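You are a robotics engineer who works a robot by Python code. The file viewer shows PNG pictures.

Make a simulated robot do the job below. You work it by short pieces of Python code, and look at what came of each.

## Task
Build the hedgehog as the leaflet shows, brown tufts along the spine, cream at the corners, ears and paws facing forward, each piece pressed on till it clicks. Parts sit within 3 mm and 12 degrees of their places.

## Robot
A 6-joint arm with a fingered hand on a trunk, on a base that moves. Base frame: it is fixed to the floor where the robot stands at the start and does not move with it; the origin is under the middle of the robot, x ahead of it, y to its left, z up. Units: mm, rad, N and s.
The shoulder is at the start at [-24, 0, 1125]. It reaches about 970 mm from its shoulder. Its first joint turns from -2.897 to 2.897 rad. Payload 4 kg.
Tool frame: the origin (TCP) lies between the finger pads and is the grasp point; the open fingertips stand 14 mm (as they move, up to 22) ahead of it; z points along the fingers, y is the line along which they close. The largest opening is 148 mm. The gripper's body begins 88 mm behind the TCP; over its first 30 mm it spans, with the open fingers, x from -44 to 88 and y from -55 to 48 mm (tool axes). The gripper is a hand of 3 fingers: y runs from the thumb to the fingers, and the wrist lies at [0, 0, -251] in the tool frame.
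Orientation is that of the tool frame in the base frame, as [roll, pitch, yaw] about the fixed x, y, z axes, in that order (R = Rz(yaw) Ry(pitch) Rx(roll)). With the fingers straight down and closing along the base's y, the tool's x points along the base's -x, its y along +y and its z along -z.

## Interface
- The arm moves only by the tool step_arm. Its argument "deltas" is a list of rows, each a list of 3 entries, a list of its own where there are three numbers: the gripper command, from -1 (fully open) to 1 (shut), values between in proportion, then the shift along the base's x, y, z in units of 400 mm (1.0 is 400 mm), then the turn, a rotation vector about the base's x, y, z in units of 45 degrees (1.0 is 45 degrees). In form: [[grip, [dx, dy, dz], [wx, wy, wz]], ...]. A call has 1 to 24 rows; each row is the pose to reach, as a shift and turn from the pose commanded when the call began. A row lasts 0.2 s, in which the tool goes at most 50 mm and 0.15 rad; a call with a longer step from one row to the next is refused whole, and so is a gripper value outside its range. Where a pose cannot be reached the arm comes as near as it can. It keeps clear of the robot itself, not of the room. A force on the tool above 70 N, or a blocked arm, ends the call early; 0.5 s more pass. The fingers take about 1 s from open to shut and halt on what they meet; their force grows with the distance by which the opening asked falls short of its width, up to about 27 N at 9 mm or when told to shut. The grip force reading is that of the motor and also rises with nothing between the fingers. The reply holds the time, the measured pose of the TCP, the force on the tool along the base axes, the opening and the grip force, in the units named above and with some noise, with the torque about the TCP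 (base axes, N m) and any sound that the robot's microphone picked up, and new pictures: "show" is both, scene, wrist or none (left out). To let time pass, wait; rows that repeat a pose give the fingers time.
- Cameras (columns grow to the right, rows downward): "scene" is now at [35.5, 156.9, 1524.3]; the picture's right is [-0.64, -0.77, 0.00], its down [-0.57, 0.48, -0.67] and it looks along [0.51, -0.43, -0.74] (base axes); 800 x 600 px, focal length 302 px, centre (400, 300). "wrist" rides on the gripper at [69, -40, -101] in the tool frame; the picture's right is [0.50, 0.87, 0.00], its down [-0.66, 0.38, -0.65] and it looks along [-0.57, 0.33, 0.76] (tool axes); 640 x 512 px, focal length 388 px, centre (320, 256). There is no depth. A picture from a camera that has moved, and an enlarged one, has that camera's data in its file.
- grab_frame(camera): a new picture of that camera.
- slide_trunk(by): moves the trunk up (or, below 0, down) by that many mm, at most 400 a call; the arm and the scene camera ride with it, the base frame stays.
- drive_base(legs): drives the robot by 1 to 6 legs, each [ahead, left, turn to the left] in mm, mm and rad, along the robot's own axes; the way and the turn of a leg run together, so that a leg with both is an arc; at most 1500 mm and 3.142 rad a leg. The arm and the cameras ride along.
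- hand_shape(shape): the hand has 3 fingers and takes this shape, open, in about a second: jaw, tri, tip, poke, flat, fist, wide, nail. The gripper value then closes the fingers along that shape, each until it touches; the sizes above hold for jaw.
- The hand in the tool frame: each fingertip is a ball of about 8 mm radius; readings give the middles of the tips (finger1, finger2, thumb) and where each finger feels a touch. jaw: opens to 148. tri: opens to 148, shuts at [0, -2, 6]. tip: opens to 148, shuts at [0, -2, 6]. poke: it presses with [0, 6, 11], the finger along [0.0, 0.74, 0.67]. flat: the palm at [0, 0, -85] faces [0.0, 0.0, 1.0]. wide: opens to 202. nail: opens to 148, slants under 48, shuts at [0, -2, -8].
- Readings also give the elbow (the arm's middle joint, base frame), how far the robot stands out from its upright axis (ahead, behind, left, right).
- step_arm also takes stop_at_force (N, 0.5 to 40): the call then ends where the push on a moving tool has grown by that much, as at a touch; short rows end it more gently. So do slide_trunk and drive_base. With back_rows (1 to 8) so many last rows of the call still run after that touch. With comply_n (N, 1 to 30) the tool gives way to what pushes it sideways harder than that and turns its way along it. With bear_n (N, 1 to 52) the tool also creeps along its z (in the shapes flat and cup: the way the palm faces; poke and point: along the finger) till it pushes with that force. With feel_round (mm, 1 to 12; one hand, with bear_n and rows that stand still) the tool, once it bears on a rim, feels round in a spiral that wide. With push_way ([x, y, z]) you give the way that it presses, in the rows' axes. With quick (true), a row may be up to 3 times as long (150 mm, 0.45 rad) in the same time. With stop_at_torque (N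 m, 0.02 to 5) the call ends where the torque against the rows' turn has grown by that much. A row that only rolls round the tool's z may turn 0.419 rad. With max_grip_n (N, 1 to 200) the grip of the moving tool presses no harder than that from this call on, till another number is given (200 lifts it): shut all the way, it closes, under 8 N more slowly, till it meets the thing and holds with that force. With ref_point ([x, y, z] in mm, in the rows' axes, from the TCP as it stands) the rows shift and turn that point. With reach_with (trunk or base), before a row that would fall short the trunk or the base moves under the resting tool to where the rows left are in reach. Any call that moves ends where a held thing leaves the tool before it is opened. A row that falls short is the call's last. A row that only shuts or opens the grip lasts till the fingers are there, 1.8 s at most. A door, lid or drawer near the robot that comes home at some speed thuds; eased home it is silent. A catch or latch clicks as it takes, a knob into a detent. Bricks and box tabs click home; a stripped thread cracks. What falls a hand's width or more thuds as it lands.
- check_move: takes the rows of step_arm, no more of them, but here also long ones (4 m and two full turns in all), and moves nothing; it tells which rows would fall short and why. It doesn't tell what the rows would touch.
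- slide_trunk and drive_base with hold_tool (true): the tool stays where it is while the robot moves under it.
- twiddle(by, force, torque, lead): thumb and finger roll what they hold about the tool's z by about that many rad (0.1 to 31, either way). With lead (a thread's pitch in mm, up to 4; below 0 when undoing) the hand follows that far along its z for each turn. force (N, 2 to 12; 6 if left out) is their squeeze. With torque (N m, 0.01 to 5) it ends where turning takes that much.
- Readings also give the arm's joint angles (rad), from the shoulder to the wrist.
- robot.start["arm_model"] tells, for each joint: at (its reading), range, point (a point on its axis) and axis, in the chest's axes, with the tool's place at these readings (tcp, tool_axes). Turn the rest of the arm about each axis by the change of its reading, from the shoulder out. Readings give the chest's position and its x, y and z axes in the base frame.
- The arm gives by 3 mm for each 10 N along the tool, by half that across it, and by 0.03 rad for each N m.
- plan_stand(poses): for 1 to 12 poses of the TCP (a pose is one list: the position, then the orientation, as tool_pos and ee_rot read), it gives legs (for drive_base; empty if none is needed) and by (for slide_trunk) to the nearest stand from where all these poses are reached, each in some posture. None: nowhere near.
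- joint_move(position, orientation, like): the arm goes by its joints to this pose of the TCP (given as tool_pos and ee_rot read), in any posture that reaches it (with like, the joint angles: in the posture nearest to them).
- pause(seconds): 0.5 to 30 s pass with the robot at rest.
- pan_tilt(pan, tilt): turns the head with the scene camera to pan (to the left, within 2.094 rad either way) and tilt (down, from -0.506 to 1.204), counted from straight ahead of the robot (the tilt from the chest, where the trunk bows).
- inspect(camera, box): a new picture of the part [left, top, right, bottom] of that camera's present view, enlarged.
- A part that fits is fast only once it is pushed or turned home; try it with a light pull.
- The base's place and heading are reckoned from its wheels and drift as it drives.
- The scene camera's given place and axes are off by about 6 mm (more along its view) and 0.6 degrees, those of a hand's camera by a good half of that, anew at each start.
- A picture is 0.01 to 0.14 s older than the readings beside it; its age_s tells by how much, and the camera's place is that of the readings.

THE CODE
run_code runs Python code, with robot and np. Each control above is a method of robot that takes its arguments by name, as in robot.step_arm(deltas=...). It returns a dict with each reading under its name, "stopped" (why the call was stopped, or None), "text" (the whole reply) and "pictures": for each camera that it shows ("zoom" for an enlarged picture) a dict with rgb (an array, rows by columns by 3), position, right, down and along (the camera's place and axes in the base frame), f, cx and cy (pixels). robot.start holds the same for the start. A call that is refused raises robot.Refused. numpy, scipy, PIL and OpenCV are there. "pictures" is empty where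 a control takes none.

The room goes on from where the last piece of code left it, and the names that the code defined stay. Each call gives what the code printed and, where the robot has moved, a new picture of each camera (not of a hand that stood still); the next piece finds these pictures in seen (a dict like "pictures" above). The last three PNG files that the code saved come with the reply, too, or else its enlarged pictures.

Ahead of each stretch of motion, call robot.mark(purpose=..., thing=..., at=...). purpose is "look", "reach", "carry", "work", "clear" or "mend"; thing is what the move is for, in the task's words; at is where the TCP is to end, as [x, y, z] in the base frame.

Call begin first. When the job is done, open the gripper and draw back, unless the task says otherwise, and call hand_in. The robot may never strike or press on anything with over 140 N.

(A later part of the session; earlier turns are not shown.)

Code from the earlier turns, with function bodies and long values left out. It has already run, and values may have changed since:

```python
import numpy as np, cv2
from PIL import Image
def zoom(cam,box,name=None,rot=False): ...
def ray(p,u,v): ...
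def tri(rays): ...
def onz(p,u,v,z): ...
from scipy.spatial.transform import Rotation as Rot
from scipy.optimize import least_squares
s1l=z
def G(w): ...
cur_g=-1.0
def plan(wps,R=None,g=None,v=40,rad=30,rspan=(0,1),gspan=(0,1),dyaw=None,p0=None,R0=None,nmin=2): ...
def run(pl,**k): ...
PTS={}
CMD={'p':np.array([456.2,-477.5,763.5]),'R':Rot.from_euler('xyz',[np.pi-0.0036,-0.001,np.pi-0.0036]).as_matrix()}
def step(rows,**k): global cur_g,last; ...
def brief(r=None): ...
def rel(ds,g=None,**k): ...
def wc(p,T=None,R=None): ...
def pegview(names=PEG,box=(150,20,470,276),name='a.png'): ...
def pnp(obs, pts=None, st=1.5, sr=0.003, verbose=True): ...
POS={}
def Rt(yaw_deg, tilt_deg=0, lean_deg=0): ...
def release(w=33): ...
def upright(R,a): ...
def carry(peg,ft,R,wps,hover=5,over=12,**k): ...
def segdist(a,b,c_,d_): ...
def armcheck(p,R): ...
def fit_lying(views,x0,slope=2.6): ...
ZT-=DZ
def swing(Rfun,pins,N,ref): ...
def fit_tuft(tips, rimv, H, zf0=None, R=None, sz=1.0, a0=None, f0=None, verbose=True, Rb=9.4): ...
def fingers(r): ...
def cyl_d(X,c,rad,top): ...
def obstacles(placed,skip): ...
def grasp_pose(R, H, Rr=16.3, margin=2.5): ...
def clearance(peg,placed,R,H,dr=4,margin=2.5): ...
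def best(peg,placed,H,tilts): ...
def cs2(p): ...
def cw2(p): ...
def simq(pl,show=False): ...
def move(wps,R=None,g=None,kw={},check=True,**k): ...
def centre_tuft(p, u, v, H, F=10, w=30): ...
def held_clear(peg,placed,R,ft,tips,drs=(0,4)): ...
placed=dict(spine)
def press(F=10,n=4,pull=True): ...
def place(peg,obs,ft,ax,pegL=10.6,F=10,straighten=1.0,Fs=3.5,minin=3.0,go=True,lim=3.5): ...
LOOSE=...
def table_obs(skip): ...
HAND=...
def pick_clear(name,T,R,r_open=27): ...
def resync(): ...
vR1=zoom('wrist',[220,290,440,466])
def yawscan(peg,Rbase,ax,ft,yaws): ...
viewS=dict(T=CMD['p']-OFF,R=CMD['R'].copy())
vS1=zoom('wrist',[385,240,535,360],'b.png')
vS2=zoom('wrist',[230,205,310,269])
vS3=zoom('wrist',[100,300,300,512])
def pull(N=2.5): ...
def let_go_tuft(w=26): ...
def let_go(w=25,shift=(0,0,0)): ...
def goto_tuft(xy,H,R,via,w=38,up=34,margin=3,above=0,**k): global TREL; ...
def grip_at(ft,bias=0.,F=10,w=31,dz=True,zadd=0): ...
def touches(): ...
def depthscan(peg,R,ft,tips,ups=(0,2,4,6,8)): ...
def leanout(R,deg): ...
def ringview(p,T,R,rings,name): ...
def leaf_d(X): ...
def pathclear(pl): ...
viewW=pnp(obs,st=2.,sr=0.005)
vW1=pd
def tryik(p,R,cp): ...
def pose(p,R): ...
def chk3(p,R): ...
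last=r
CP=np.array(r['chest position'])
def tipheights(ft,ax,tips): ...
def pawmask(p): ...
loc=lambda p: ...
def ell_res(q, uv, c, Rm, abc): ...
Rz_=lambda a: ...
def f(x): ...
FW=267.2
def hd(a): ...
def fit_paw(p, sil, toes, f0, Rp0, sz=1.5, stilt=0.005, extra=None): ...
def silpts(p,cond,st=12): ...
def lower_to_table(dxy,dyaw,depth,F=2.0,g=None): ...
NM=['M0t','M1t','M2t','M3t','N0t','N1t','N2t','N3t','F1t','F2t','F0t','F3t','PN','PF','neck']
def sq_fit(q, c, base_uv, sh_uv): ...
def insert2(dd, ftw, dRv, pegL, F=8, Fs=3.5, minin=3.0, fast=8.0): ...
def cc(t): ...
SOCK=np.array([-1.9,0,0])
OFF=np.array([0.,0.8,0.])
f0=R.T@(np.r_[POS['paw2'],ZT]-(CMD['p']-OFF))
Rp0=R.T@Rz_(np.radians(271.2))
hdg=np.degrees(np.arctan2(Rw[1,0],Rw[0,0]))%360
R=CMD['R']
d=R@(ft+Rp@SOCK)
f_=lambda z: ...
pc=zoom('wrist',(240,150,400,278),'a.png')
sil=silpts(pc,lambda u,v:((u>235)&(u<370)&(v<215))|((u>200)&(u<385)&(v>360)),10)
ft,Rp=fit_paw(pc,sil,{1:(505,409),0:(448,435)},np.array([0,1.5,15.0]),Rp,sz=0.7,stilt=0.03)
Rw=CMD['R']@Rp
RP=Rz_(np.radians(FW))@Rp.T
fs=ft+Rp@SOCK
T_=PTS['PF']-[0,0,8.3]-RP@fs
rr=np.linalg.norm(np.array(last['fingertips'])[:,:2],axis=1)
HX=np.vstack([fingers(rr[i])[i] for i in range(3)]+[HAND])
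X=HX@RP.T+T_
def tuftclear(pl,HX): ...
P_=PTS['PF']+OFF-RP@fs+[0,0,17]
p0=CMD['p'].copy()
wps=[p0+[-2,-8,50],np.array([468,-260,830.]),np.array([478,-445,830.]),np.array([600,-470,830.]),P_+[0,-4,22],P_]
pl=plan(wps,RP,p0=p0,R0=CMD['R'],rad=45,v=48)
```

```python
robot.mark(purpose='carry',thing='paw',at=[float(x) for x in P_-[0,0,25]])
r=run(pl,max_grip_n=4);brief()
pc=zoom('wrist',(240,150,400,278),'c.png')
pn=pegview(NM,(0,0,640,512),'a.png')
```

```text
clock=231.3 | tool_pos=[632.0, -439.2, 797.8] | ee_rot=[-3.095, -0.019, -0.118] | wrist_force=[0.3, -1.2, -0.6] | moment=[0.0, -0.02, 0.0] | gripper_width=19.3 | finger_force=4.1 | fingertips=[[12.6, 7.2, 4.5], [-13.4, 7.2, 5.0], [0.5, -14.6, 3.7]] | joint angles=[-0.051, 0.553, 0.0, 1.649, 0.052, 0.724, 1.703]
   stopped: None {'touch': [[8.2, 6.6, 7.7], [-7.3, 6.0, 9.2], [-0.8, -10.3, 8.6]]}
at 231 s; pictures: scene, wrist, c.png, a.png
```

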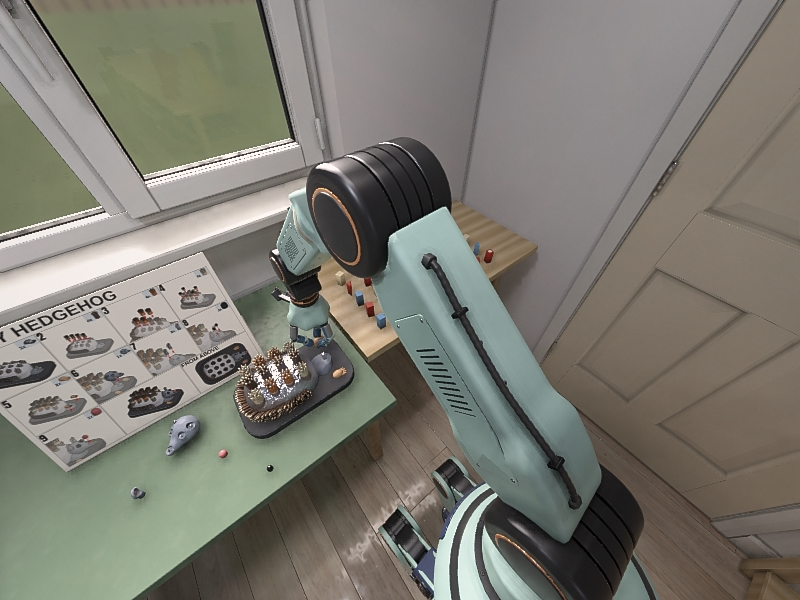

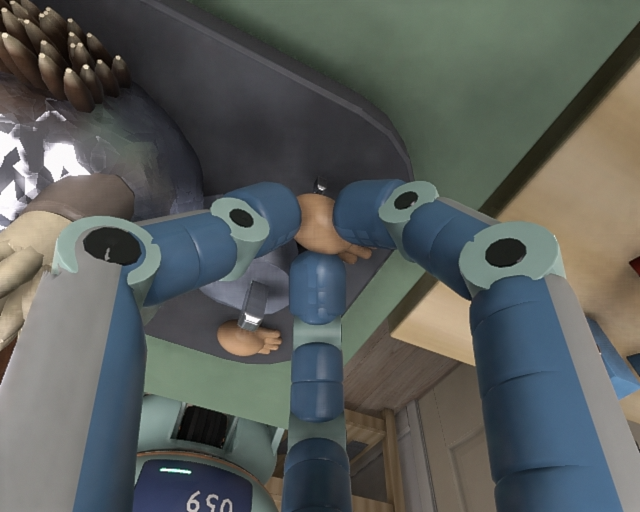

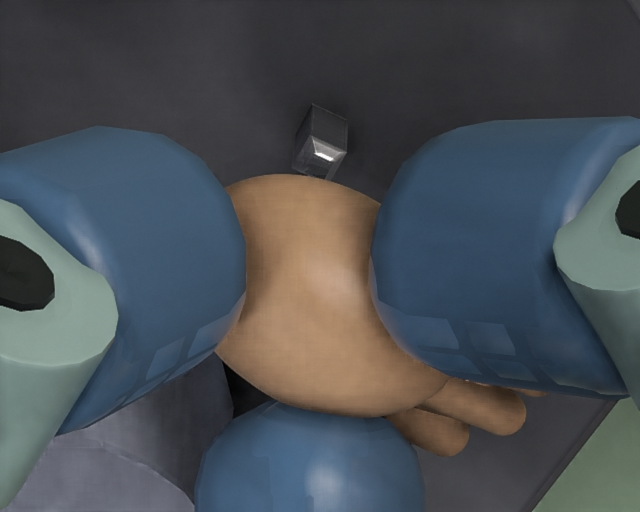

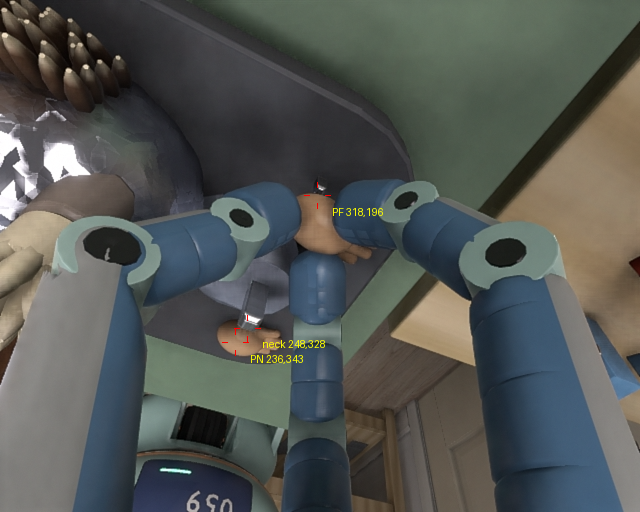

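```python
sil=silpts(pc,lambda u,v:((u>238)&(u<370)&(v<205))|((u>228)&(u<380)&(v>358)),8)
ft2,Rp2=fit_paw(pc,sil,{1:(507,415),0:(451,438)},ft+[0,0,2.3],Rp,sz=1.0,stilt=0.2)
pb=zoom('wrist',(196,280,304,366),'b.png')
```

```text
foot [ 0.88  0.99 17.21] exp [ 0.31  0.42 17.47] rot deg [ -0.49 -12.98   1.19] rms 0.31
at 231 s; pictures: b.png
```

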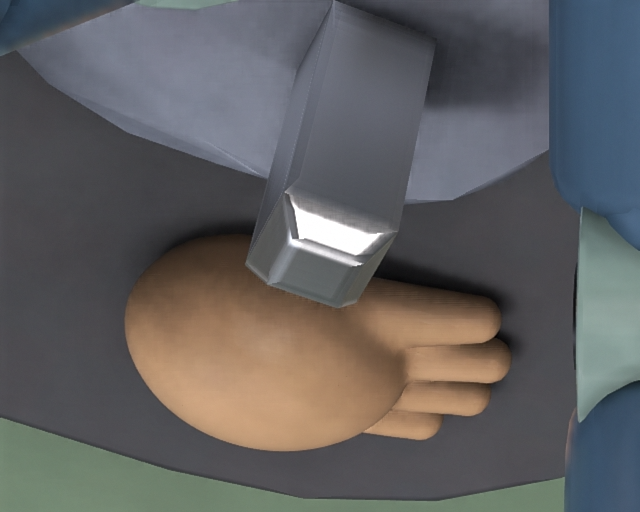

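```python
ft,Rp=ft2,Rp2
T,R=pnp([(pc,{'PF':(319,164)}),(pb,{'neck':(315,273)})],st=1.5,sr=0.004)
Rp_=Rp@Rot.from_rotvec([0,np.radians(-1.5),0]).as_matrix();fs=ft+Rp@SOCK+Rp@[0.25,0,-0.2]
dd=PTS['PF']-(T+R@fs);dRv=Rot.from_matrix(Rz_(np.radians(FW))@(R@Rp_).T).as_rotvec();print(dd,np.degrees(dRv))
assert np.linalg.norm(dd[:2])<5 and dd[2]<-10
ftw=R@fs;depth=-dd[2]+8.3
robot.mark(purpose='work',thing='paw',at=[float(x) for x in CMD['p']+[dd[0],dd[1],-depth]])
rows=[];g0=-dd[2]-1.5
for k,z in [(.4,g0*.3),(.8,g0*.6),(1,g0*.85),(1,g0)]+[(1,g0+2.2*i) for i in (1,2,3,4)]+[(1,depth+1)]:
    b_=ftw-Rot.from_rotvec(dRv*k).as_matrix()@ftw+np.array([dd[0],dd[1],0])*k
    rows.append([cur_g,list(map(float,(b_-[0,0,z])/400)),list(map(float,dRv*k/(np.pi/4)))])
tgt=CMD['p']+b_;Rk=Rot.from_rotvec(dRv).as_matrix()@CMD['R'];z0=last['tool_pos'][2]+b_[2]
r=step(rows,stop_at_force=3.5,max_grip_n=3);CMD['p'][:2]=tgt[:2];CMD['R']=Rk;brief();print('went',z0-r['tool_pos'][2],'of',depth)
pc=zoom('wrist',(240,150,400,278),'c.png')
```

```text
pnp dT [-2.53 -0.18 -0.75] dR [-0.83 -0.21 -1.03] res px [ 0.01  0.69 -0.06 -0.38]
[  2.03   1.05 -13.63] [14.49 -1.17 -1.13]
clock=233.5 | tool_pos=[634.2, -443.4, 778.8] | ee_rot=[-2.835, -0.01, -0.136] | wrist_force=[-0.6, -1.1, 0.0] | moment=[-0.03, 0.02, 0.02] | gripper_width=18.5 | finger_force=3.1 | fingertips=[[13.0, 5.3, 5.4], [-13.4, 7.2, 5.0], [0.1, -14.9, 5.3]] | joint angles=[0.075, 0.599, 0.0, 1.67, 0.501, 0.716, 1.251]
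   stopped: stopped in row 9: the force on the tool changed by as much as was asked; the commanded pose now lies on the row's line, as far along as the tool got {'touch': [[7.6, 8.0, 11.1], [-7.8, 5.7, 7.6], None], 'stopped in row 9': "the force on the tool changed by as much as was asked; the commanded pose now lies on the row's line, as far along as the tool got"}
went 18.078276998358433 of 21.933810329627864
at 234 s; pictures: scene, wrist, c.png
```

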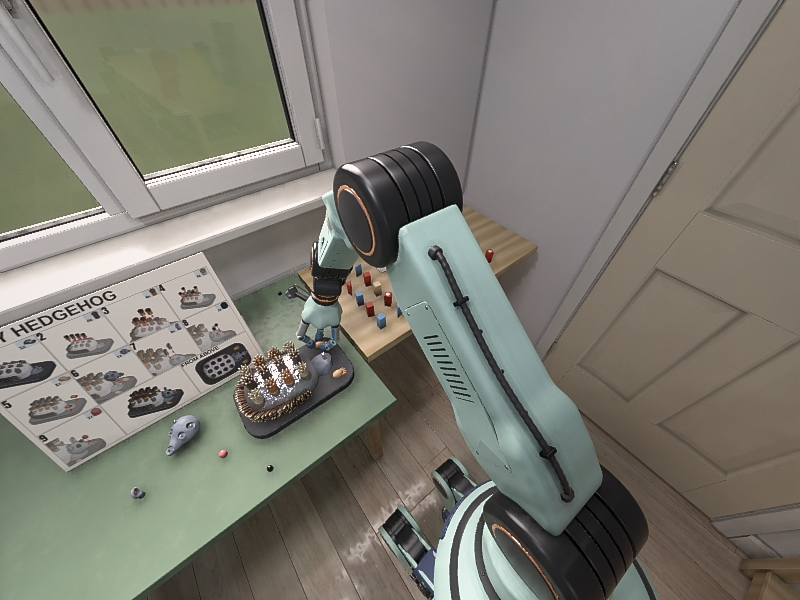

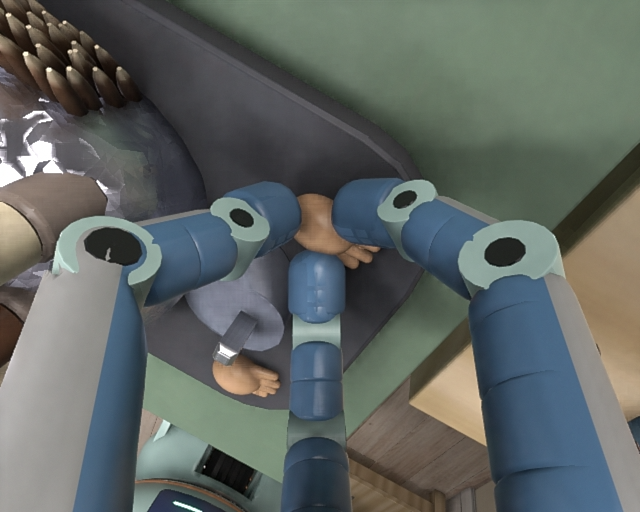

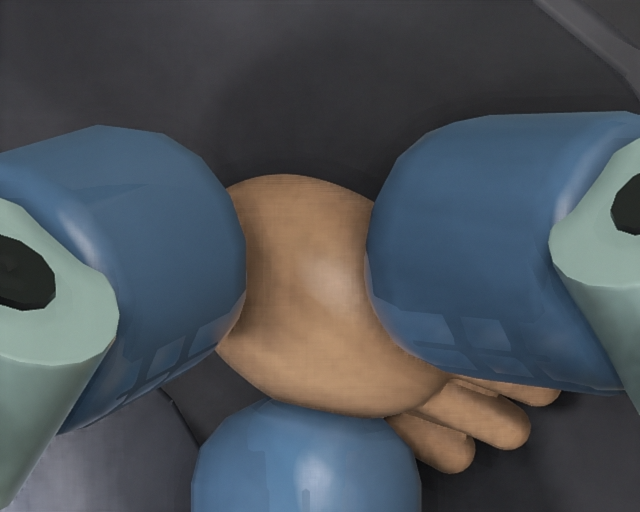

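```python
sil=silpts(pc,lambda u,v:((u>238)&(u<362)&(v<205))|((u>228)&(u<378)&(v>358)),8)
ft2,Rp2=fit_paw(pc,sil,{2:(541,386),1:(511,430),0:(456,454)},ft,Rp,sz=1.0,stilt=0.2)
pb=pegview(['neck','PN'],(190,310,298,396),'b.png')
print(CMD)
```

```text
foot [ 0.86  2.07 17.1 ] exp [ 0.88  0.99 17.21] rot deg [-1.08 -9.9   2.29] rms 0.62
{'p': array([ 633.16, -443.99,  778.8 ]), 'R': array([[ 0.99, -0.13,  0.05],
       [-0.14, -0.94,  0.3 ],
       [ 0.01, -0.3 , -0.95]])}
at 236 s; pictures: b.png
```

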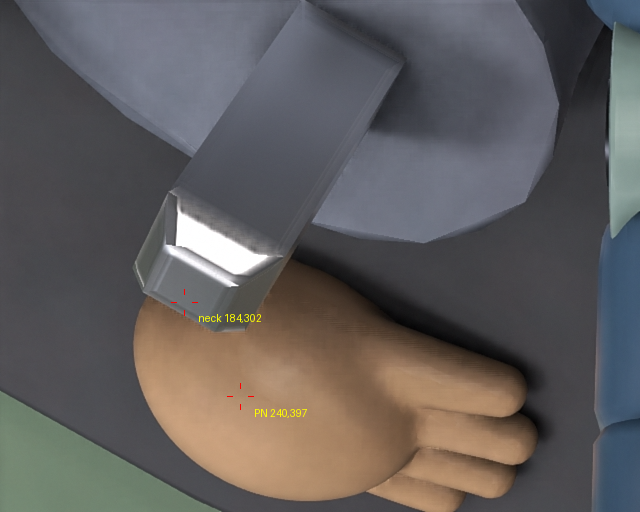

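```python
pc=zoom('wrist',(240,150,400,278),'c.png')
T,R=pnp([(pb,{'neck':(193,288)})],st=1.5,sr=0.003)
Rw=R@Rp2;print('heading',np.degrees(np.arctan2(Rw[1,0],Rw[0,0]))%360,'up',Rw[:,2],'mouth',T+R@(ft2+Rp2@SOCK),PTS['PF'])
```

```text
pnp dT [-0.55  0.05  0.76] dR [0.04 0.12 0.02] res px [-0.03  0.05]
heading 269.6552096932554 up [0.02 0.14 0.99] mouth [ 634.04 -439.85  762.36] [ 632.29 -439.27  765.72]
at 238 s; pictures: c.png
```

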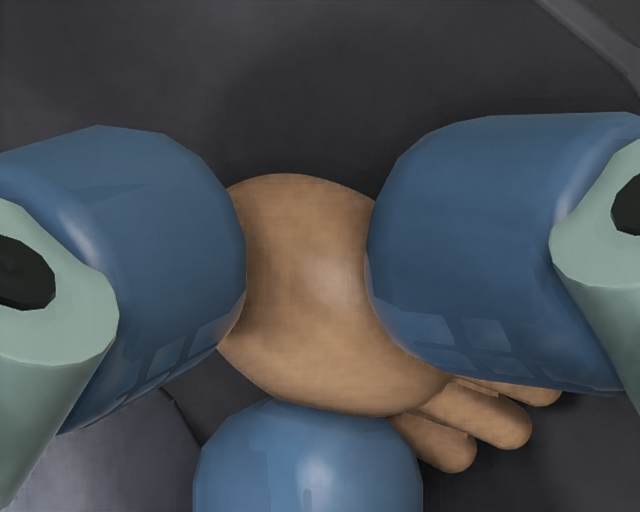

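```python
robot.mark(purpose='mend',thing='paw',at=[632.,-440.,779.])
Rv=Rt(-2.8,4,267)
r=step([[G(27),[0,0,0],[0,0,0]],[G(30),[0,0,float(1/400)],[0,0,0]]],max_grip_n=12)
OFF=CMD['p']-(T+[0,0,1]);print(OFF)
r=move([np.array([632.3,-439.8,780.])+OFF],Rv,G(30),check=False);brief()
pc=zoom('wrist',(240,150,400,278),'c.png')
pb=pegview(['neck','PN'],(190,310,298,396),'b.png')
```

```text
[ 0.55  0.75 -0.76]
clock=239.5 | tool_pos=[632.1, -437.1, 779.4] | ee_rot=[-3.072, 0.001, -0.051] | wrist_force=[-0.4, -1.0, 0.1] | moment=[0.01, 0.03, 0.0] | gripper_width=31.0 | finger_force=0.1 | fingertips=[[19.8, 11.3, 4.7], [-20.2, 10.8, 6.0], [-0.7, -22.7, 6.5]] | joint angles=[-0.04, 0.599, 0.0, 1.625, 0.094, 0.726, 1.595]
at 239 s; pictures: scene, wrist, c.png, b.png
```

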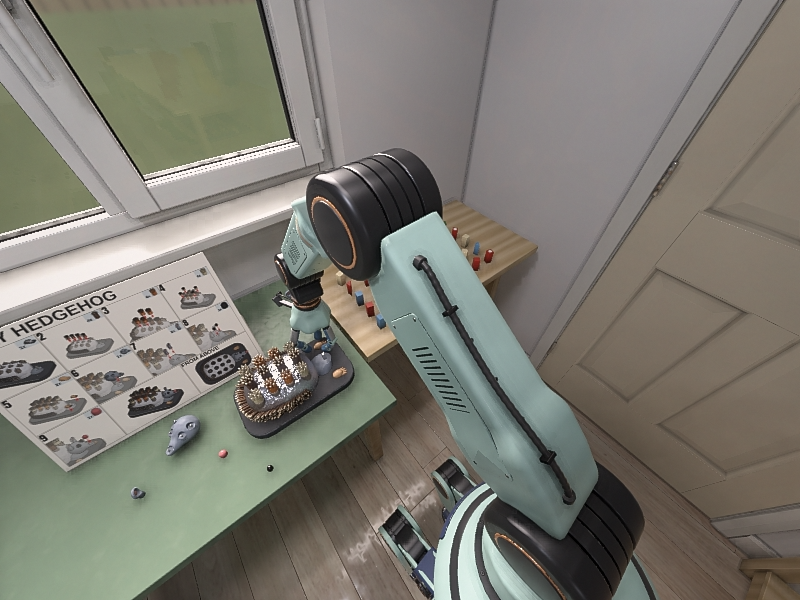

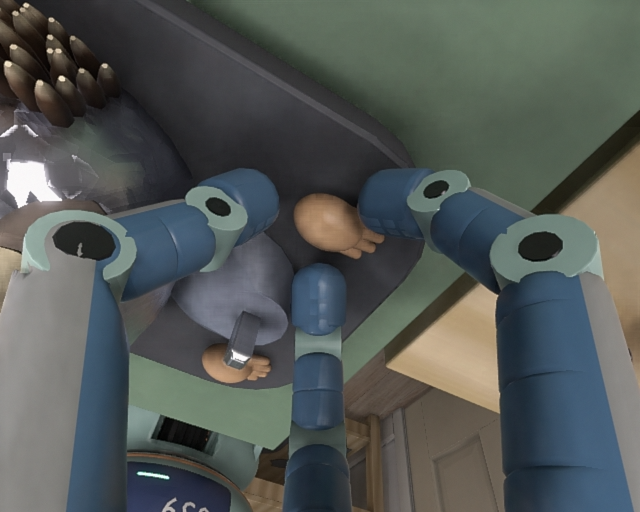

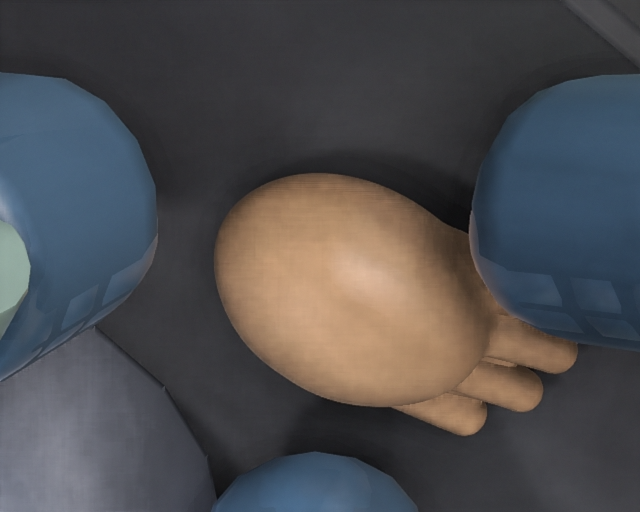

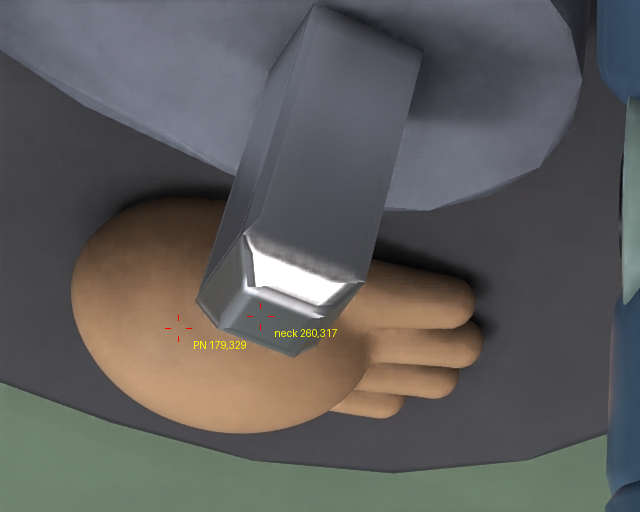

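```python
T,R=pnp([(pb,{'neck':(271,321)})],st=1.5,sr=0.003)
f0=R.T@(np.r_[PTS['PF'][:2],761.]-Rz_(np.radians(FW))@SOCK-T);Rp0=R.T@Rz_(np.radians(FW))
ft2,Rp2=fit_paw(pc,silpts(pc,lambda u,v:u<385),{2:(560,354),1:(525,392),0:(469,416)},f0,Rp0,sz=3.0,stilt=0.2)
Rw=R@Rp2;print('heading',np.degrees(np.arctan2(Rw[1,0],Rw[0,0]))%360,'up',Rw[:,2],'mouth',T+R@(ft2+Rp2@SOCK),PTS['PF'],'T',T)
```

```text
pnp dT [-0.07  0.69 -0.08] dR [-0.05 -0.02 -0.13] res px [-0.04 -0.02]
foot [ 1.72  3.13 19.15] exp [ 0.07  3.37 18.73] rot deg [ 0.54 -1.5   1.18] rms 0.28
heading 268.36919168582756 up [-0.01  0.03  1.  ] mouth [ 633.92 -439.08  760.55] [ 632.29 -439.27  765.72] T [ 632.23 -439.11  779.92]
at 239 s; pictures: none, as the robot has not moved
```

```python
robot.mark(purpose='work',thing='paw',at=[632.5,-439.3,772.5])
d=np.array([0.3,-0.3,-6.3]);rv=list(map(float,Rot.from_matrix(Rt(-2.8,2,267)@CMD['R'].T).as_rotvec()/(np.pi/4)))
f_=lambda k:list(map(float,d*k/400))
r=step([[G(28),f_(.6),rv],[G(24),f_(1),rv],[1.0,f_(1),rv]],max_grip_n=8);brief()
h=r.get('heard')
if not h: h=press(8)
print(h)
if h: pull(3.5)
pc=zoom('wrist',(240,150,400,278),'c.png')
```

```text
clock=241.1 | tool_pos=[633.3, -438.8, 773.1] | ee_rot=[-3.108, 0.001, -0.05] | wrist_force=[0.5, -0.7, 0.5] | moment=[0.01, 0.0, -0.01] | gripper_width=16.4 | finger_force=5.6 | fingertips=[[13.7, 8.0, 5.1], [-14.3, 7.9, 5.7], [0.0, -15.2, 5.3]] | joint angles=[-0.056, 0.611, 0.0, 1.621, 0.035, 0.717, 1.656]
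   stopped: None {'touch': [[8.4, 6.2, 5.1], [-8.1, 5.9, 6.7], [-0.1, -9.2, 5.8]]}
clock=242.2 | tool_pos=[632.9, -439.3, 770.4] | ee_rot=[-3.11, 0.001, -0.05] | wrist_force=[-0.6, -0.4, 7.7] | moment=[-0.11, -0.01, -0.02] | gripper_width=16.8 | finger_force=8.1 | fingertips=[[13.2, 6.9, 4.2], [-13.9, 6.7, 5.2], [0.1, -15.2, 5.3]] | joint angles=[-0.058, 0.616, 0.0, 1.62, 0.031, 0.714, 1.66]
   stopped: None {'mean force': [-0.58, -0.18, 5.37], 'touch': [[8.1, 6.4, 8.2], [-8.7, 8.2, 8.8], [0.2, -10.0, 4.5]], 'heard': 'snap'}
snap
pull [-0.44, -0.38, -0.01] [0.1, -0.1, -0.3] [633.6, -439.1, 772.2] None 16.6 None
at 244 s; pictures: scene, wrist, c.png
```

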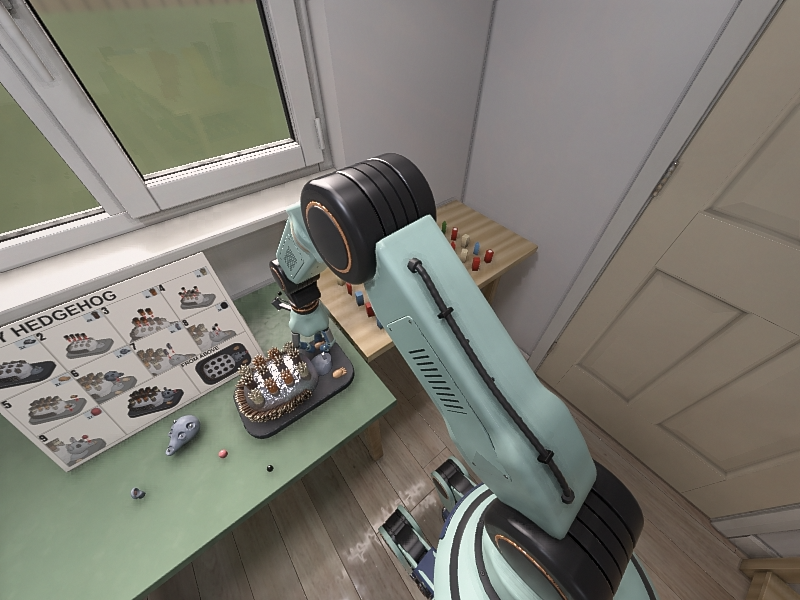

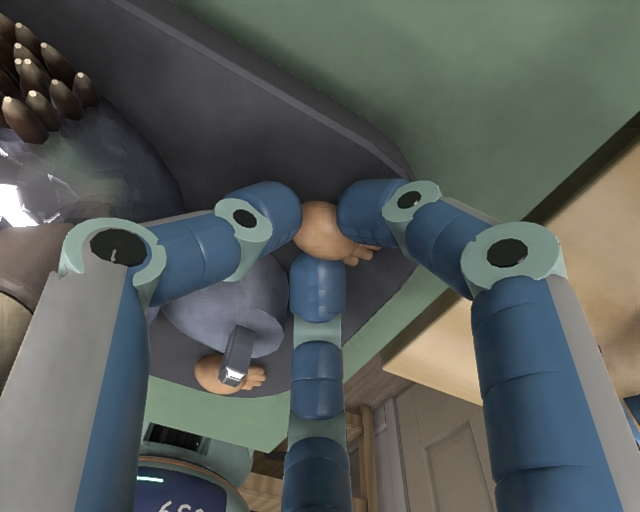

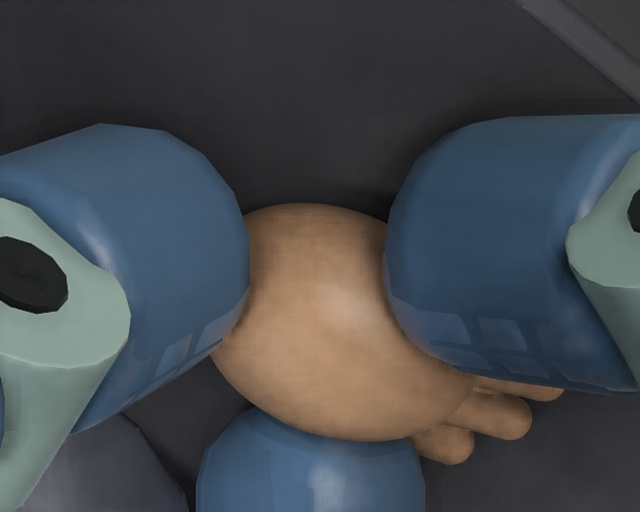

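```python
r=rel([[0,0,1.0],[0,0,2.0],[0,0,2.0],[0,0,2.0]]);brief()
pc=zoom('wrist',(240,150,400,278),'c.png')
```

```text
clock=244.8 | tool_pos=[634.0, -439.5, 777.4] | ee_rot=[-3.108, 0.001, -0.05] | wrist_force=[-0.7, -1.7, 2.4] | moment=[-0.03, 0.02, 0.01] | gripper_width=16.3 | finger_force=4.8 | fingertips=[[11.4, 6.5, 5.0], [-11.6, 6.0, 2.8], [0.0, -11.5, 2.5]] | joint angles=[-0.056, 0.604, 0.0, 1.621, 0.033, 0.724, 1.658]
   stopped: None {'mean force': [-0.61, -1.14, 2.76], 'touch': [[6.7, 5.9, 10.5], [-7.7, 4.6, 11.1], [-0.3, -6.9, 9.6]]}
at 245 s; pictures: scene, wrist, c.png
```

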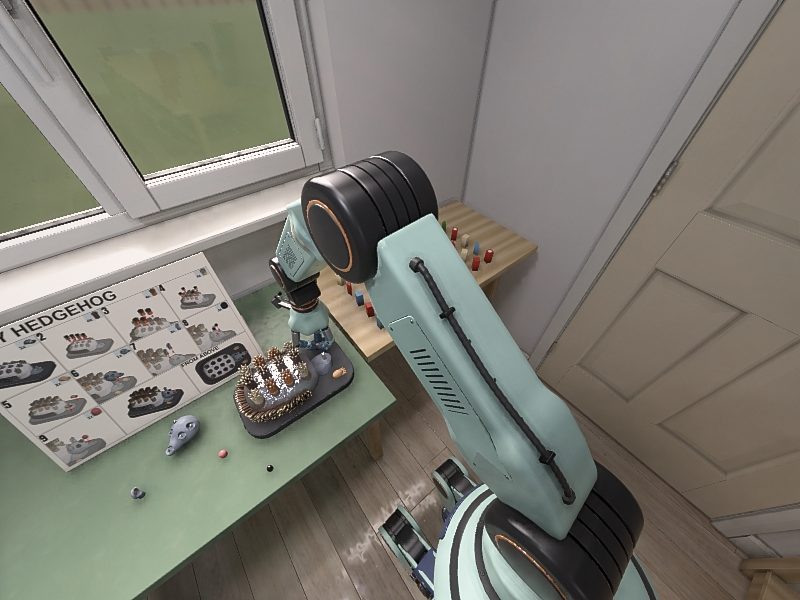

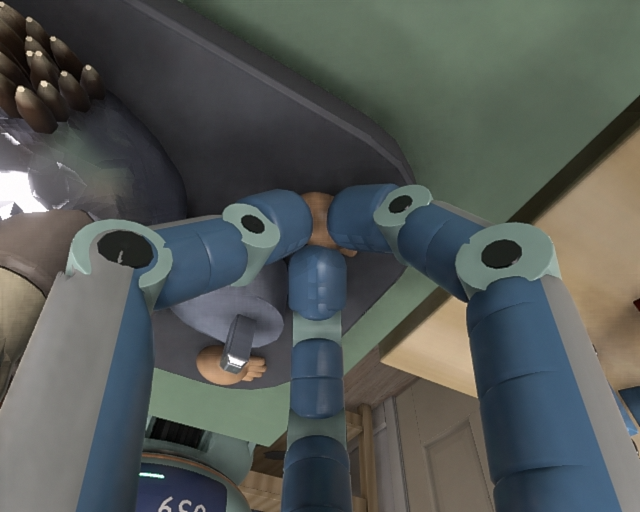

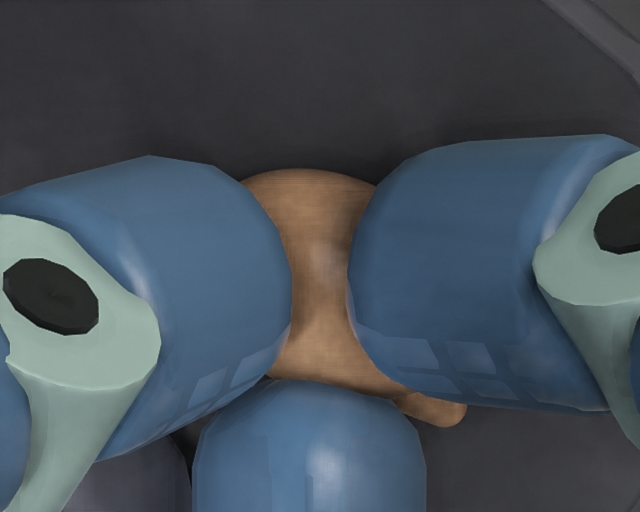

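```python
LOOSE.pop('paw2')
let_go(24,(0.,-0.5,1.5))
Image.fromarray(vS1['rgb']).save('a.png');Image.fromarray(vS2['rgb']).save('b.png')
sH=zoom('scene',(140,400,230,468),'c.png')
print(viewS,viewW)
```

```text
clock=246.7 | tool_pos=[633.0, -439.5, 776.4] | ee_rot=[-3.108, 0.001, -0.05] | wrist_force=[0.6, 1.3, 0.0] | moment=[0.01, -0.01, 0.01] | gripper_width=24.0 | finger_force=0.1 | fingertips=[[17.7, 9.9, 5.9], [-16.4, 9.5, 6.5], [-0.5, -18.9, 6.2]] | joint angles=[-0.056, 0.606, 0.0, 1.621, 0.035, 0.724, 1.656]
{'T': array([ 525.35, -105.56,  763.21]), 'R': array([[-0.16,  0.94,  0.3 ],
       [ 0.91,  0.25, -0.32],
       [-0.38,  0.22, -0.9 ]])} (array([ 619.53, -371.61,  859.9 ]), array([[-0.9 ,  0.31, -0.29],
       [ 0.22,  0.93,  0.3 ],
       [ 0.37,  0.21, -0.91]]))
at 247 s; pictures: scene, wrist, a.png, b.png, c.png
```

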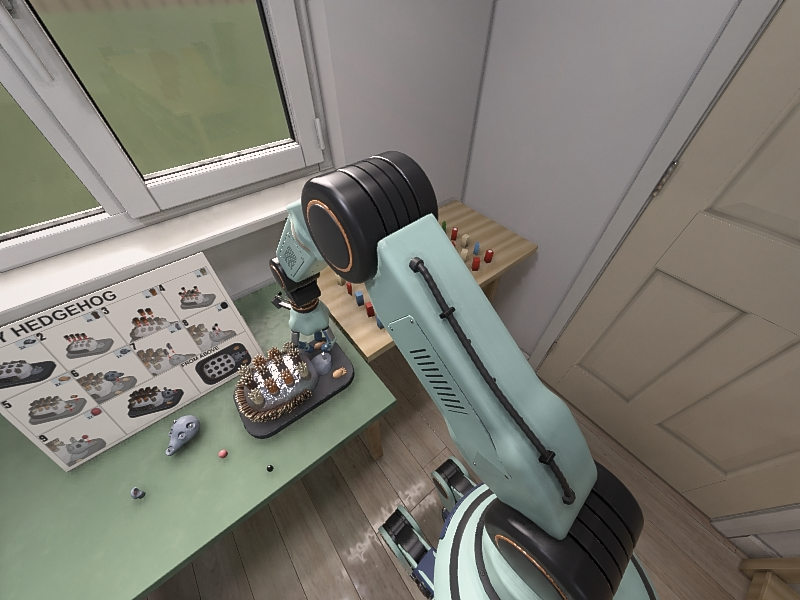

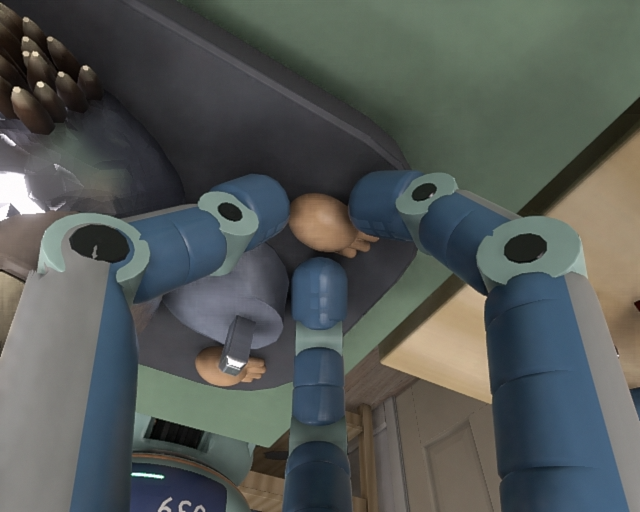

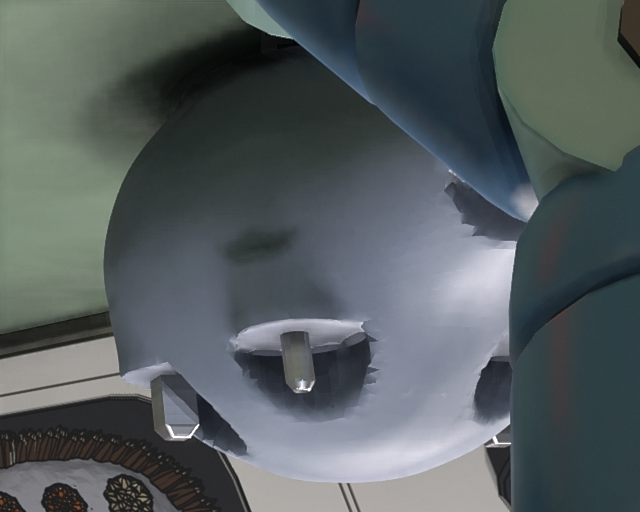

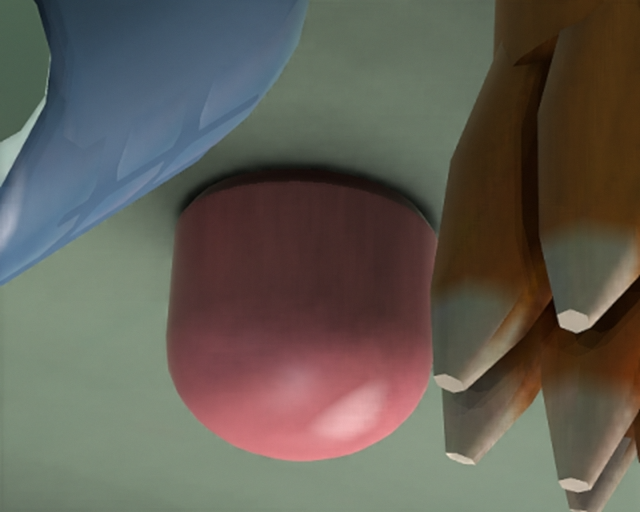

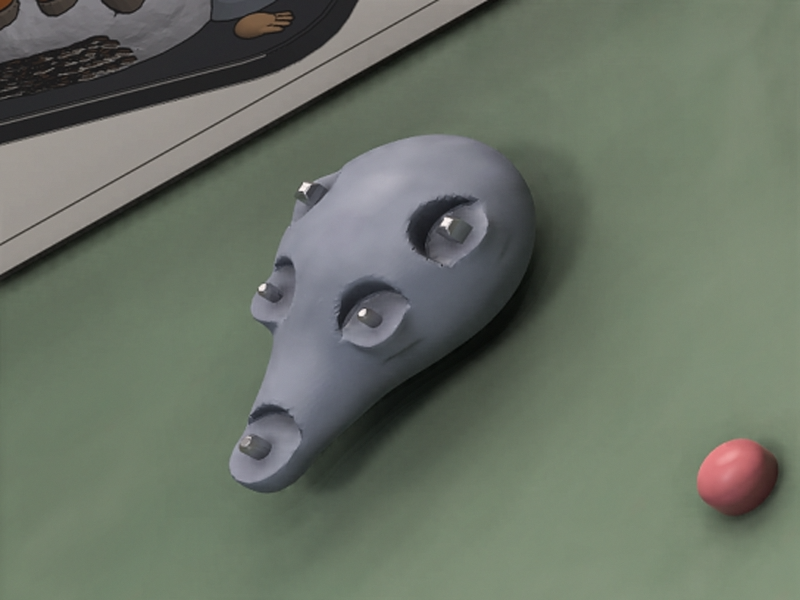

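```python
qW=wc(vW1,*viewW);qS=wc(vS1,viewS['T'],viewS['R']);qH=cs2(sH)
print(qW['position'],qS['position'],qH['position'])
for n,v in {'nose':[(qW,(478,219)),(qH,(246,443))],'eyeL':[(qW,(385,268)),(qS,(303,386)),(qH,(363,314))],'earL':[(qW,(267,325)),(qS,(180,432)),(qH,(449,225))],'eyeR':[(qW,(390,410)),(qH,(263,290))],'earR':[(qW,(282,512)),(qH,(305,191))]}.items():
    print(n,tri([ray(q,*uv) for q,uv in v]))
    if len(v)==3: print('   wrist only',tri([ray(q,*uv) for q,uv in v[:2]]))
print('nose piece',onz(qH,737,470,ZT+10),POS['nose'])
Image.fromarray(vS3['rgb']).save('a.png');Image.fromarray(vR1['rgb']).save('b.png');Image.fromarray(s1l['rgb']).save('c.png')
```

```text
[ 572.37 -421.68  964.46] [448.97 -20.65 814.41] [ 157.24 -321.17 1422.99]
nose (array([605.42, -78.87, 765.75]), [0.9454830975885853, 0.9454830975886794])
eyeL (array([ 612.71, -109.71,  775.2 ]), [1.3267328837339074, 0.8590407741678912, 0.6133002826989594])
   wrist only (array([ 612.26, -109.41,  775.01]), [1.0426032989913312, 1.0426032989915817])
earL (array([ 621.82, -130.99,  775.94]), [0.7074254157357787, 0.7793349870844922, 0.17985711287758607])
   wrist only (array([ 621.74, -130.79,  775.92]), [0.7315953328461594, 0.7315953328459768])
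eyeR (array([633.68, -93.33, 774.89]), [0.8598020729513696, 0.8598020729517627])
earR (array([ 651.27, -107.23,  775.59]), [1.4572785675959572, 1.457278567595611])
nose piece [ 539.28 -158.5   745.55] [ 539.56 -156.62]
at 247 s; pictures: a.png, b.png, c.png
```

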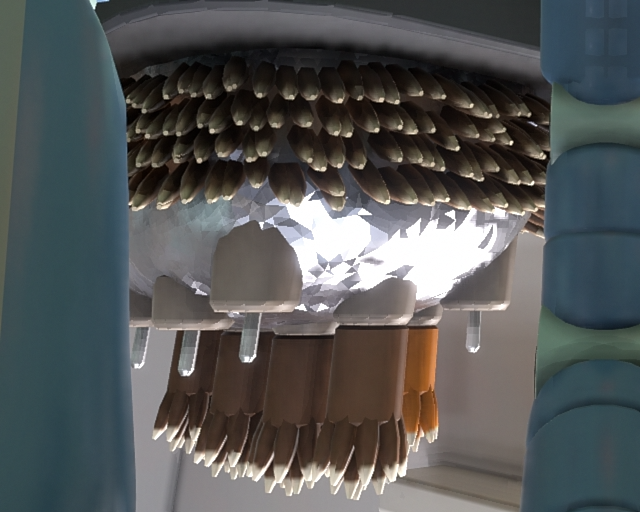

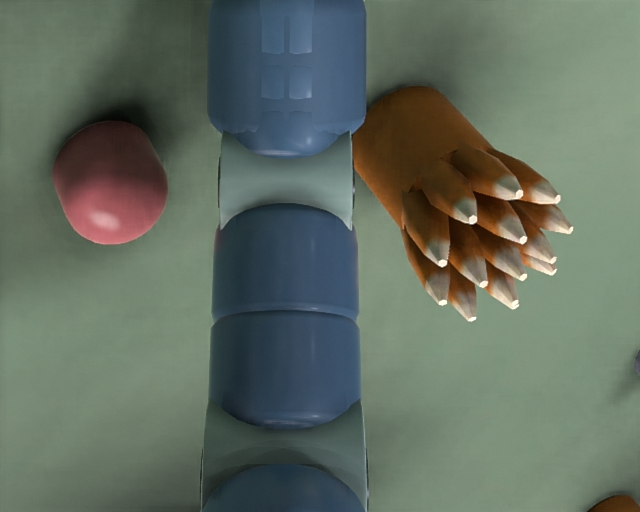

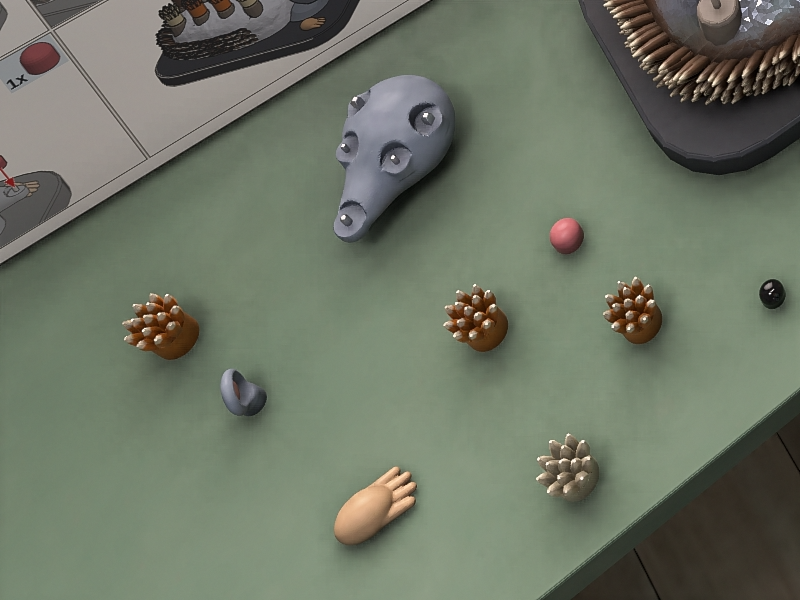

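```python
HDG=127.7;EM=np.array([636.5,-119.1,0])
silS=[(168,113),(140,155),(118,200),(105,255),(108,310),(255,462),(300,478),(345,482),(400,476),(450,460),(480,445)]
silW=[(387,370),(368,425),(325,477),(270,500),(15,290)]
silH=[(350,163),(390,142),(435,134),(480,143),(515,170),(533,210),(533,245),(518,285),(490,318)]
def f(x):
    c=EM+hd(HDG)*x[0]+hd(HDG+90)*x[1]+[0,0,ZT+x[2]];abc=x[3:6]
    return np.r_[ell_res(qS,silS,c,Rz_(np.radians(HDG)),abc),ell_res(qW,silW,c+hd(140)*x[6],Rz_(np.radians(HDG)),abc),ell_res(qH,silH,c,Rz_(np.radians(HDG)),abc),x[6]*.5]
s=least_squares(f,[5,0,20,28,26,24,0]);print(s.x,s.fun.round(1))
# base outline on the table in the low view
for uv in [(178,103),(215,72),(262,52),(300,46)]:
    X=onz(qS,*uv,ZT);print(((X-EM)@hd(HDG)).round(1),((X-EM)@hd(HDG+90)).round(1))
# seats
for nm,q,uvs,c in (('eye',qS,[(296,338)],np.array([612.5,-109.6])),('ear',qS,[(166,374)],np.array([621.8,-130.9])),('earW',qW,[(233,311)],np.array([621.8,-130.9])),('eyeW',qW,[(352,260)],np.array([612.5,-109.6])),('noseW',qW,[(440,208)],np.array([605.4,-78.9]))):
    o,d=ray(q,*uvs[0]);t=((c-o[:2])@d[:2])/(d[:2]@d[:2]);print(nm,'seat z',(o+t*d)[2]-ZT)
```

```text
[ 2.01 -0.56 20.57 25.55 25.06 25.99  1.56] [ 0.3 -0.2 -0.   0.5  0.9 -0.5 -0.2 -0.   0.3  0.8  1.3  0.1 -0.4 -0.7 -2.2  0.9  0.4  0.7  0.5 -0.  -0.6 -0.8 -0.5 -0.3 -0.3  0.8]
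3.1 15.3
13.3 14.2
19.6 10.8
21.7 7.0
eye seat z 35.045280836312145
ear seat z 33.939898469005584
earW seat z 34.0484147628506
eyeW seat z 33.48661891491474
noseW seat z 23.434940139139712
at 247 s; pictures: none, as the robot has not moved
```

```python
HS=EM+6.5*hd(HDG);HS[2]=ZT     # socket mouth of the head on the table
HPEG={'earL':np.array([-6.5,18.9,40.2]),'earR':np.array([-6.5,-18.9,40.2]),'eyeL':np.array([15.7,13.3,39.6]),'eyeR':np.array([15.7,-13.3,39.6]),'nose':np.array([44.3,0,30.2])}
def head_grasp(hdg,base,th=12,beta=198):
    R_=Rt(hdg+beta+30,th,hdg+beta+180);c=base+hd(hdg)*-1.5+hd(hdg+90)*-0.7+[0,0,21]
    return c-R_@[0,0,5.7],R_
for th in (8,12,15):
  for beta in (195,198,201):
    T_,R_=head_grasp(FW,np.r_[PTS['neck'][:2],775.2],th,beta)
    out=[]
    for rr in (32.5,37):
        X=np.vstack([fingers(rr).reshape(-1,3),HAND])@R_.T+T_
        out.append(sorted((round(float(cyl_d(X,c_,rad,top).min())-9,1),n) for n,c_,rad,top in obstacles(placed,''))[:2])
    print(th,beta,out)
T_,R_=head_grasp(FW,np.r_[PTS['neck'][:2],775.2]);print(T_,tryik(T_,R_,CP),(fingers(32.5)[:,0]@R_.T+T_))
T_,RF=head_grasp(HDG,HS);print(T_,tryik(T_,RF,CP),pick_clear('head',T_,RF,42))
OFF=np.array([0.,0.8,0.]);p0=CMD['p'].copy()
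wps=[p0+[2,-6,50],np.array([640,-440,912.]),np.array([632,-230,912.]),T_+OFF+[0,0,75],T_+OFF]
pl=plan(wps,RF,G(68),p0=p0,R0=CMD['R'],rad=35,v=48,rspan=(0.4,0.85),gspan=(0.3,0.75));simq(pl);pathclear(pl);tuftclear(pl,np.vstack([fingers(21).reshape(-1,3),HAND]));print([(p0+d).round(0).tolist() for g,d,_ in pl])
```

```text
8 195 [[(-3.7, 'M3'), (1.0, 'M3')], [(-4.4, 'M3'), (0.3, 'M3')]]
8 198 [[(-1.1, 'M3'), (0.9, 'N3')], [(-1.6, 'M3'), (-0.8, 'N3')]]
8 201 [[(-0.6, 'N3'), (1.5, 'M3')], [(-2.6, 'N3'), (1.2, 'M3')]]
12 195 [[(-2.0, 'M3'), (2.7, 'M3')], [(-3.2, 'M3'), (1.5, 'M3')]]
12 198 [[(0.2, 'M3'), (4.1, 'N3')], [(-0.7, 'M3'), (2.0, 'N3')]]
12 201 [[(2.5, 'M3'), (2.9, 'N3')], [(0.5, 'N3'), (1.8, 'M3')]]
15 195 [[(-0.1, 'M3'), (4.6, 'M3')], [(-1.6, 'M3'), (3.1, 'M3')]]
15 198 [[(1.7, 'M3'), (6.4, 'M3')], [(0.5, 'M3'), (4.1, 'N3')]]
15 201 [[(3.7, 'M3'), (5.5, 'N3')], [(2.8, 'M3'), (2.9, 'N3')]]
[ 582.42 -431.64  801.78] (array([ 0.01,  0.49,  0.  ,  1.78,  0.3 ,  0.76, -1.02]), np.float64(1.2843075951243184e-13)) [[ 573.77 -399.78  802.76]
 [ 613.43 -438.42  792.63]
 [ 559.11 -453.18  792.63]]
[ 633.02 -114.05  762.13] (array([-0.66,  0.89,  0.  ,  1.16, -0.4 ,  0.91,  2.55]), np.float64(2.814659650787552e-13)) ([(15.6, 'snout'), (33.6, 'nose'), (58.6, 'ear1')], np.float64(7.1))
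rows 16 max err 0.0 min|q6| 0.74 q4 max 1.63 q7 1.65 2.55 max step 0.14 end [-0.66  0.89  0.    1.16 -0.4   0.91  2.55]
leaflet [84, 89, 97, 105, 110, 97, 95, 100, 105, 102, 95, 87, 73, 62, 54, 51]
tufts [4, 6, 14, 29, 51, 45, 38, 37, 38, 48, 71, 104, 117, 112, 109, 109]
[[633.0, -441.0, 785.0], [634.0, -443.0, 802.0], [635.0, -444.0, 828.0], [637.0, -443.0, 863.0], [639.0, -431.0, 904.0], [638.0, -386.0, 912.0], [636.0, -340.0, 912.0], [634.0, -293.0, 912.0], [633.0, -246.0, 911.0], [632.0, -203.0, 894.0], [633.0, -163.0, 869.0], [633.0, -128.0, 844.0], [633.0, -114.0, 812.0], [633.0, -113.0, 787.0], [633.0, -113.0, 770.0], [633.0, -113.0, 762.0]]
at 247 s; pictures: none, as the robot has not moved
```

```python
THING='head'
T_,RF=head_grasp(HDG,HS,14,200);THEAD=T_.copy()
wps=[p0+[2,-6,50],np.array([640,-440,908.]),np.array([632,-230,908.]),T_+OFF+[0,0,75],T_+OFF+[0,0,1]]
robot.mark(purpose='reach',thing='head',at=[float(x) for x in T_])
r=move(wps,RF,G(68),rad=35,v=48,rspan=(0.4,0.85),gspan=(0.3,0.75));brief()
pa=zoom('wrist',(190,130,450,338),'a.png')
```

```text
rows 16 max err 0.0 min|q6| 0.74 q4 max 1.63 q7 1.65 2.56 max step 0.14 end [-0.68  0.88  0.    1.19 -0.45  0.89  2.56]
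clock=250.3 | tool_pos=[633.9, -112.7, 763.9] | ee_rot=[3.016, -0.207, -0.026] | wrist_force=[0.3, 0.7, 0.7] | moment=[0.01, 0.05, 0.0] | gripper_width=67.7 | finger_force=0.0 | fingertips=[[36.4, 18.6, 6.0], [-36.2, 21.0, 5.2], [0.1, -41.9, 6.1]] | joint angles=[-0.675, 0.888, 0.0, 1.175, -0.45, 0.899, 2.555]
at 250 s; pictures: scene, wrist, a.png
```

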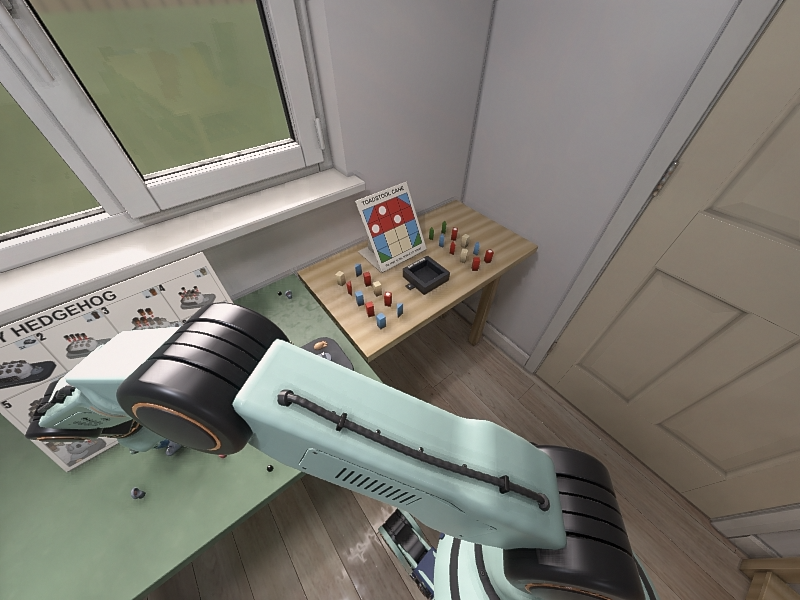

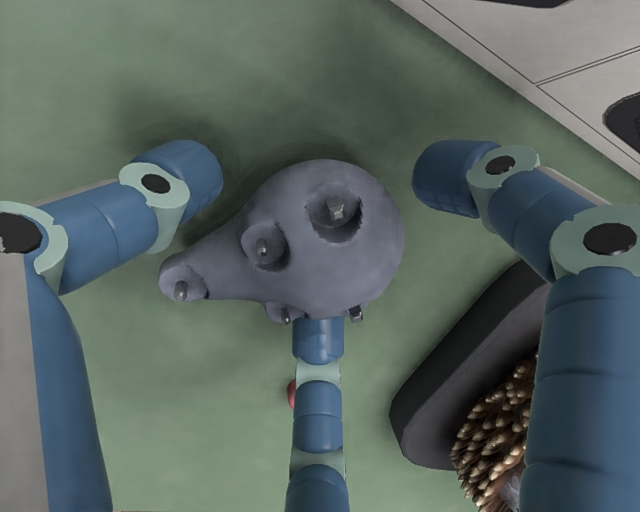

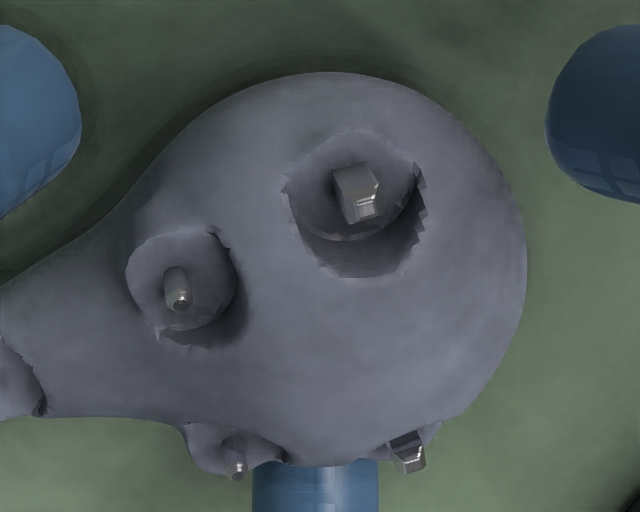

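```python
hA=zoom('wrist',(235,170,375,282),'a.png')
hB=zoom('wrist',(260,255,380,351),'b.png')
hC=zoom('wrist',(135,240,243,326),'c.png')
hF=zoom('wrist',(140,120,440,360))
```

```text
at 250 s; pictures: a.png, b.png, c.png
```

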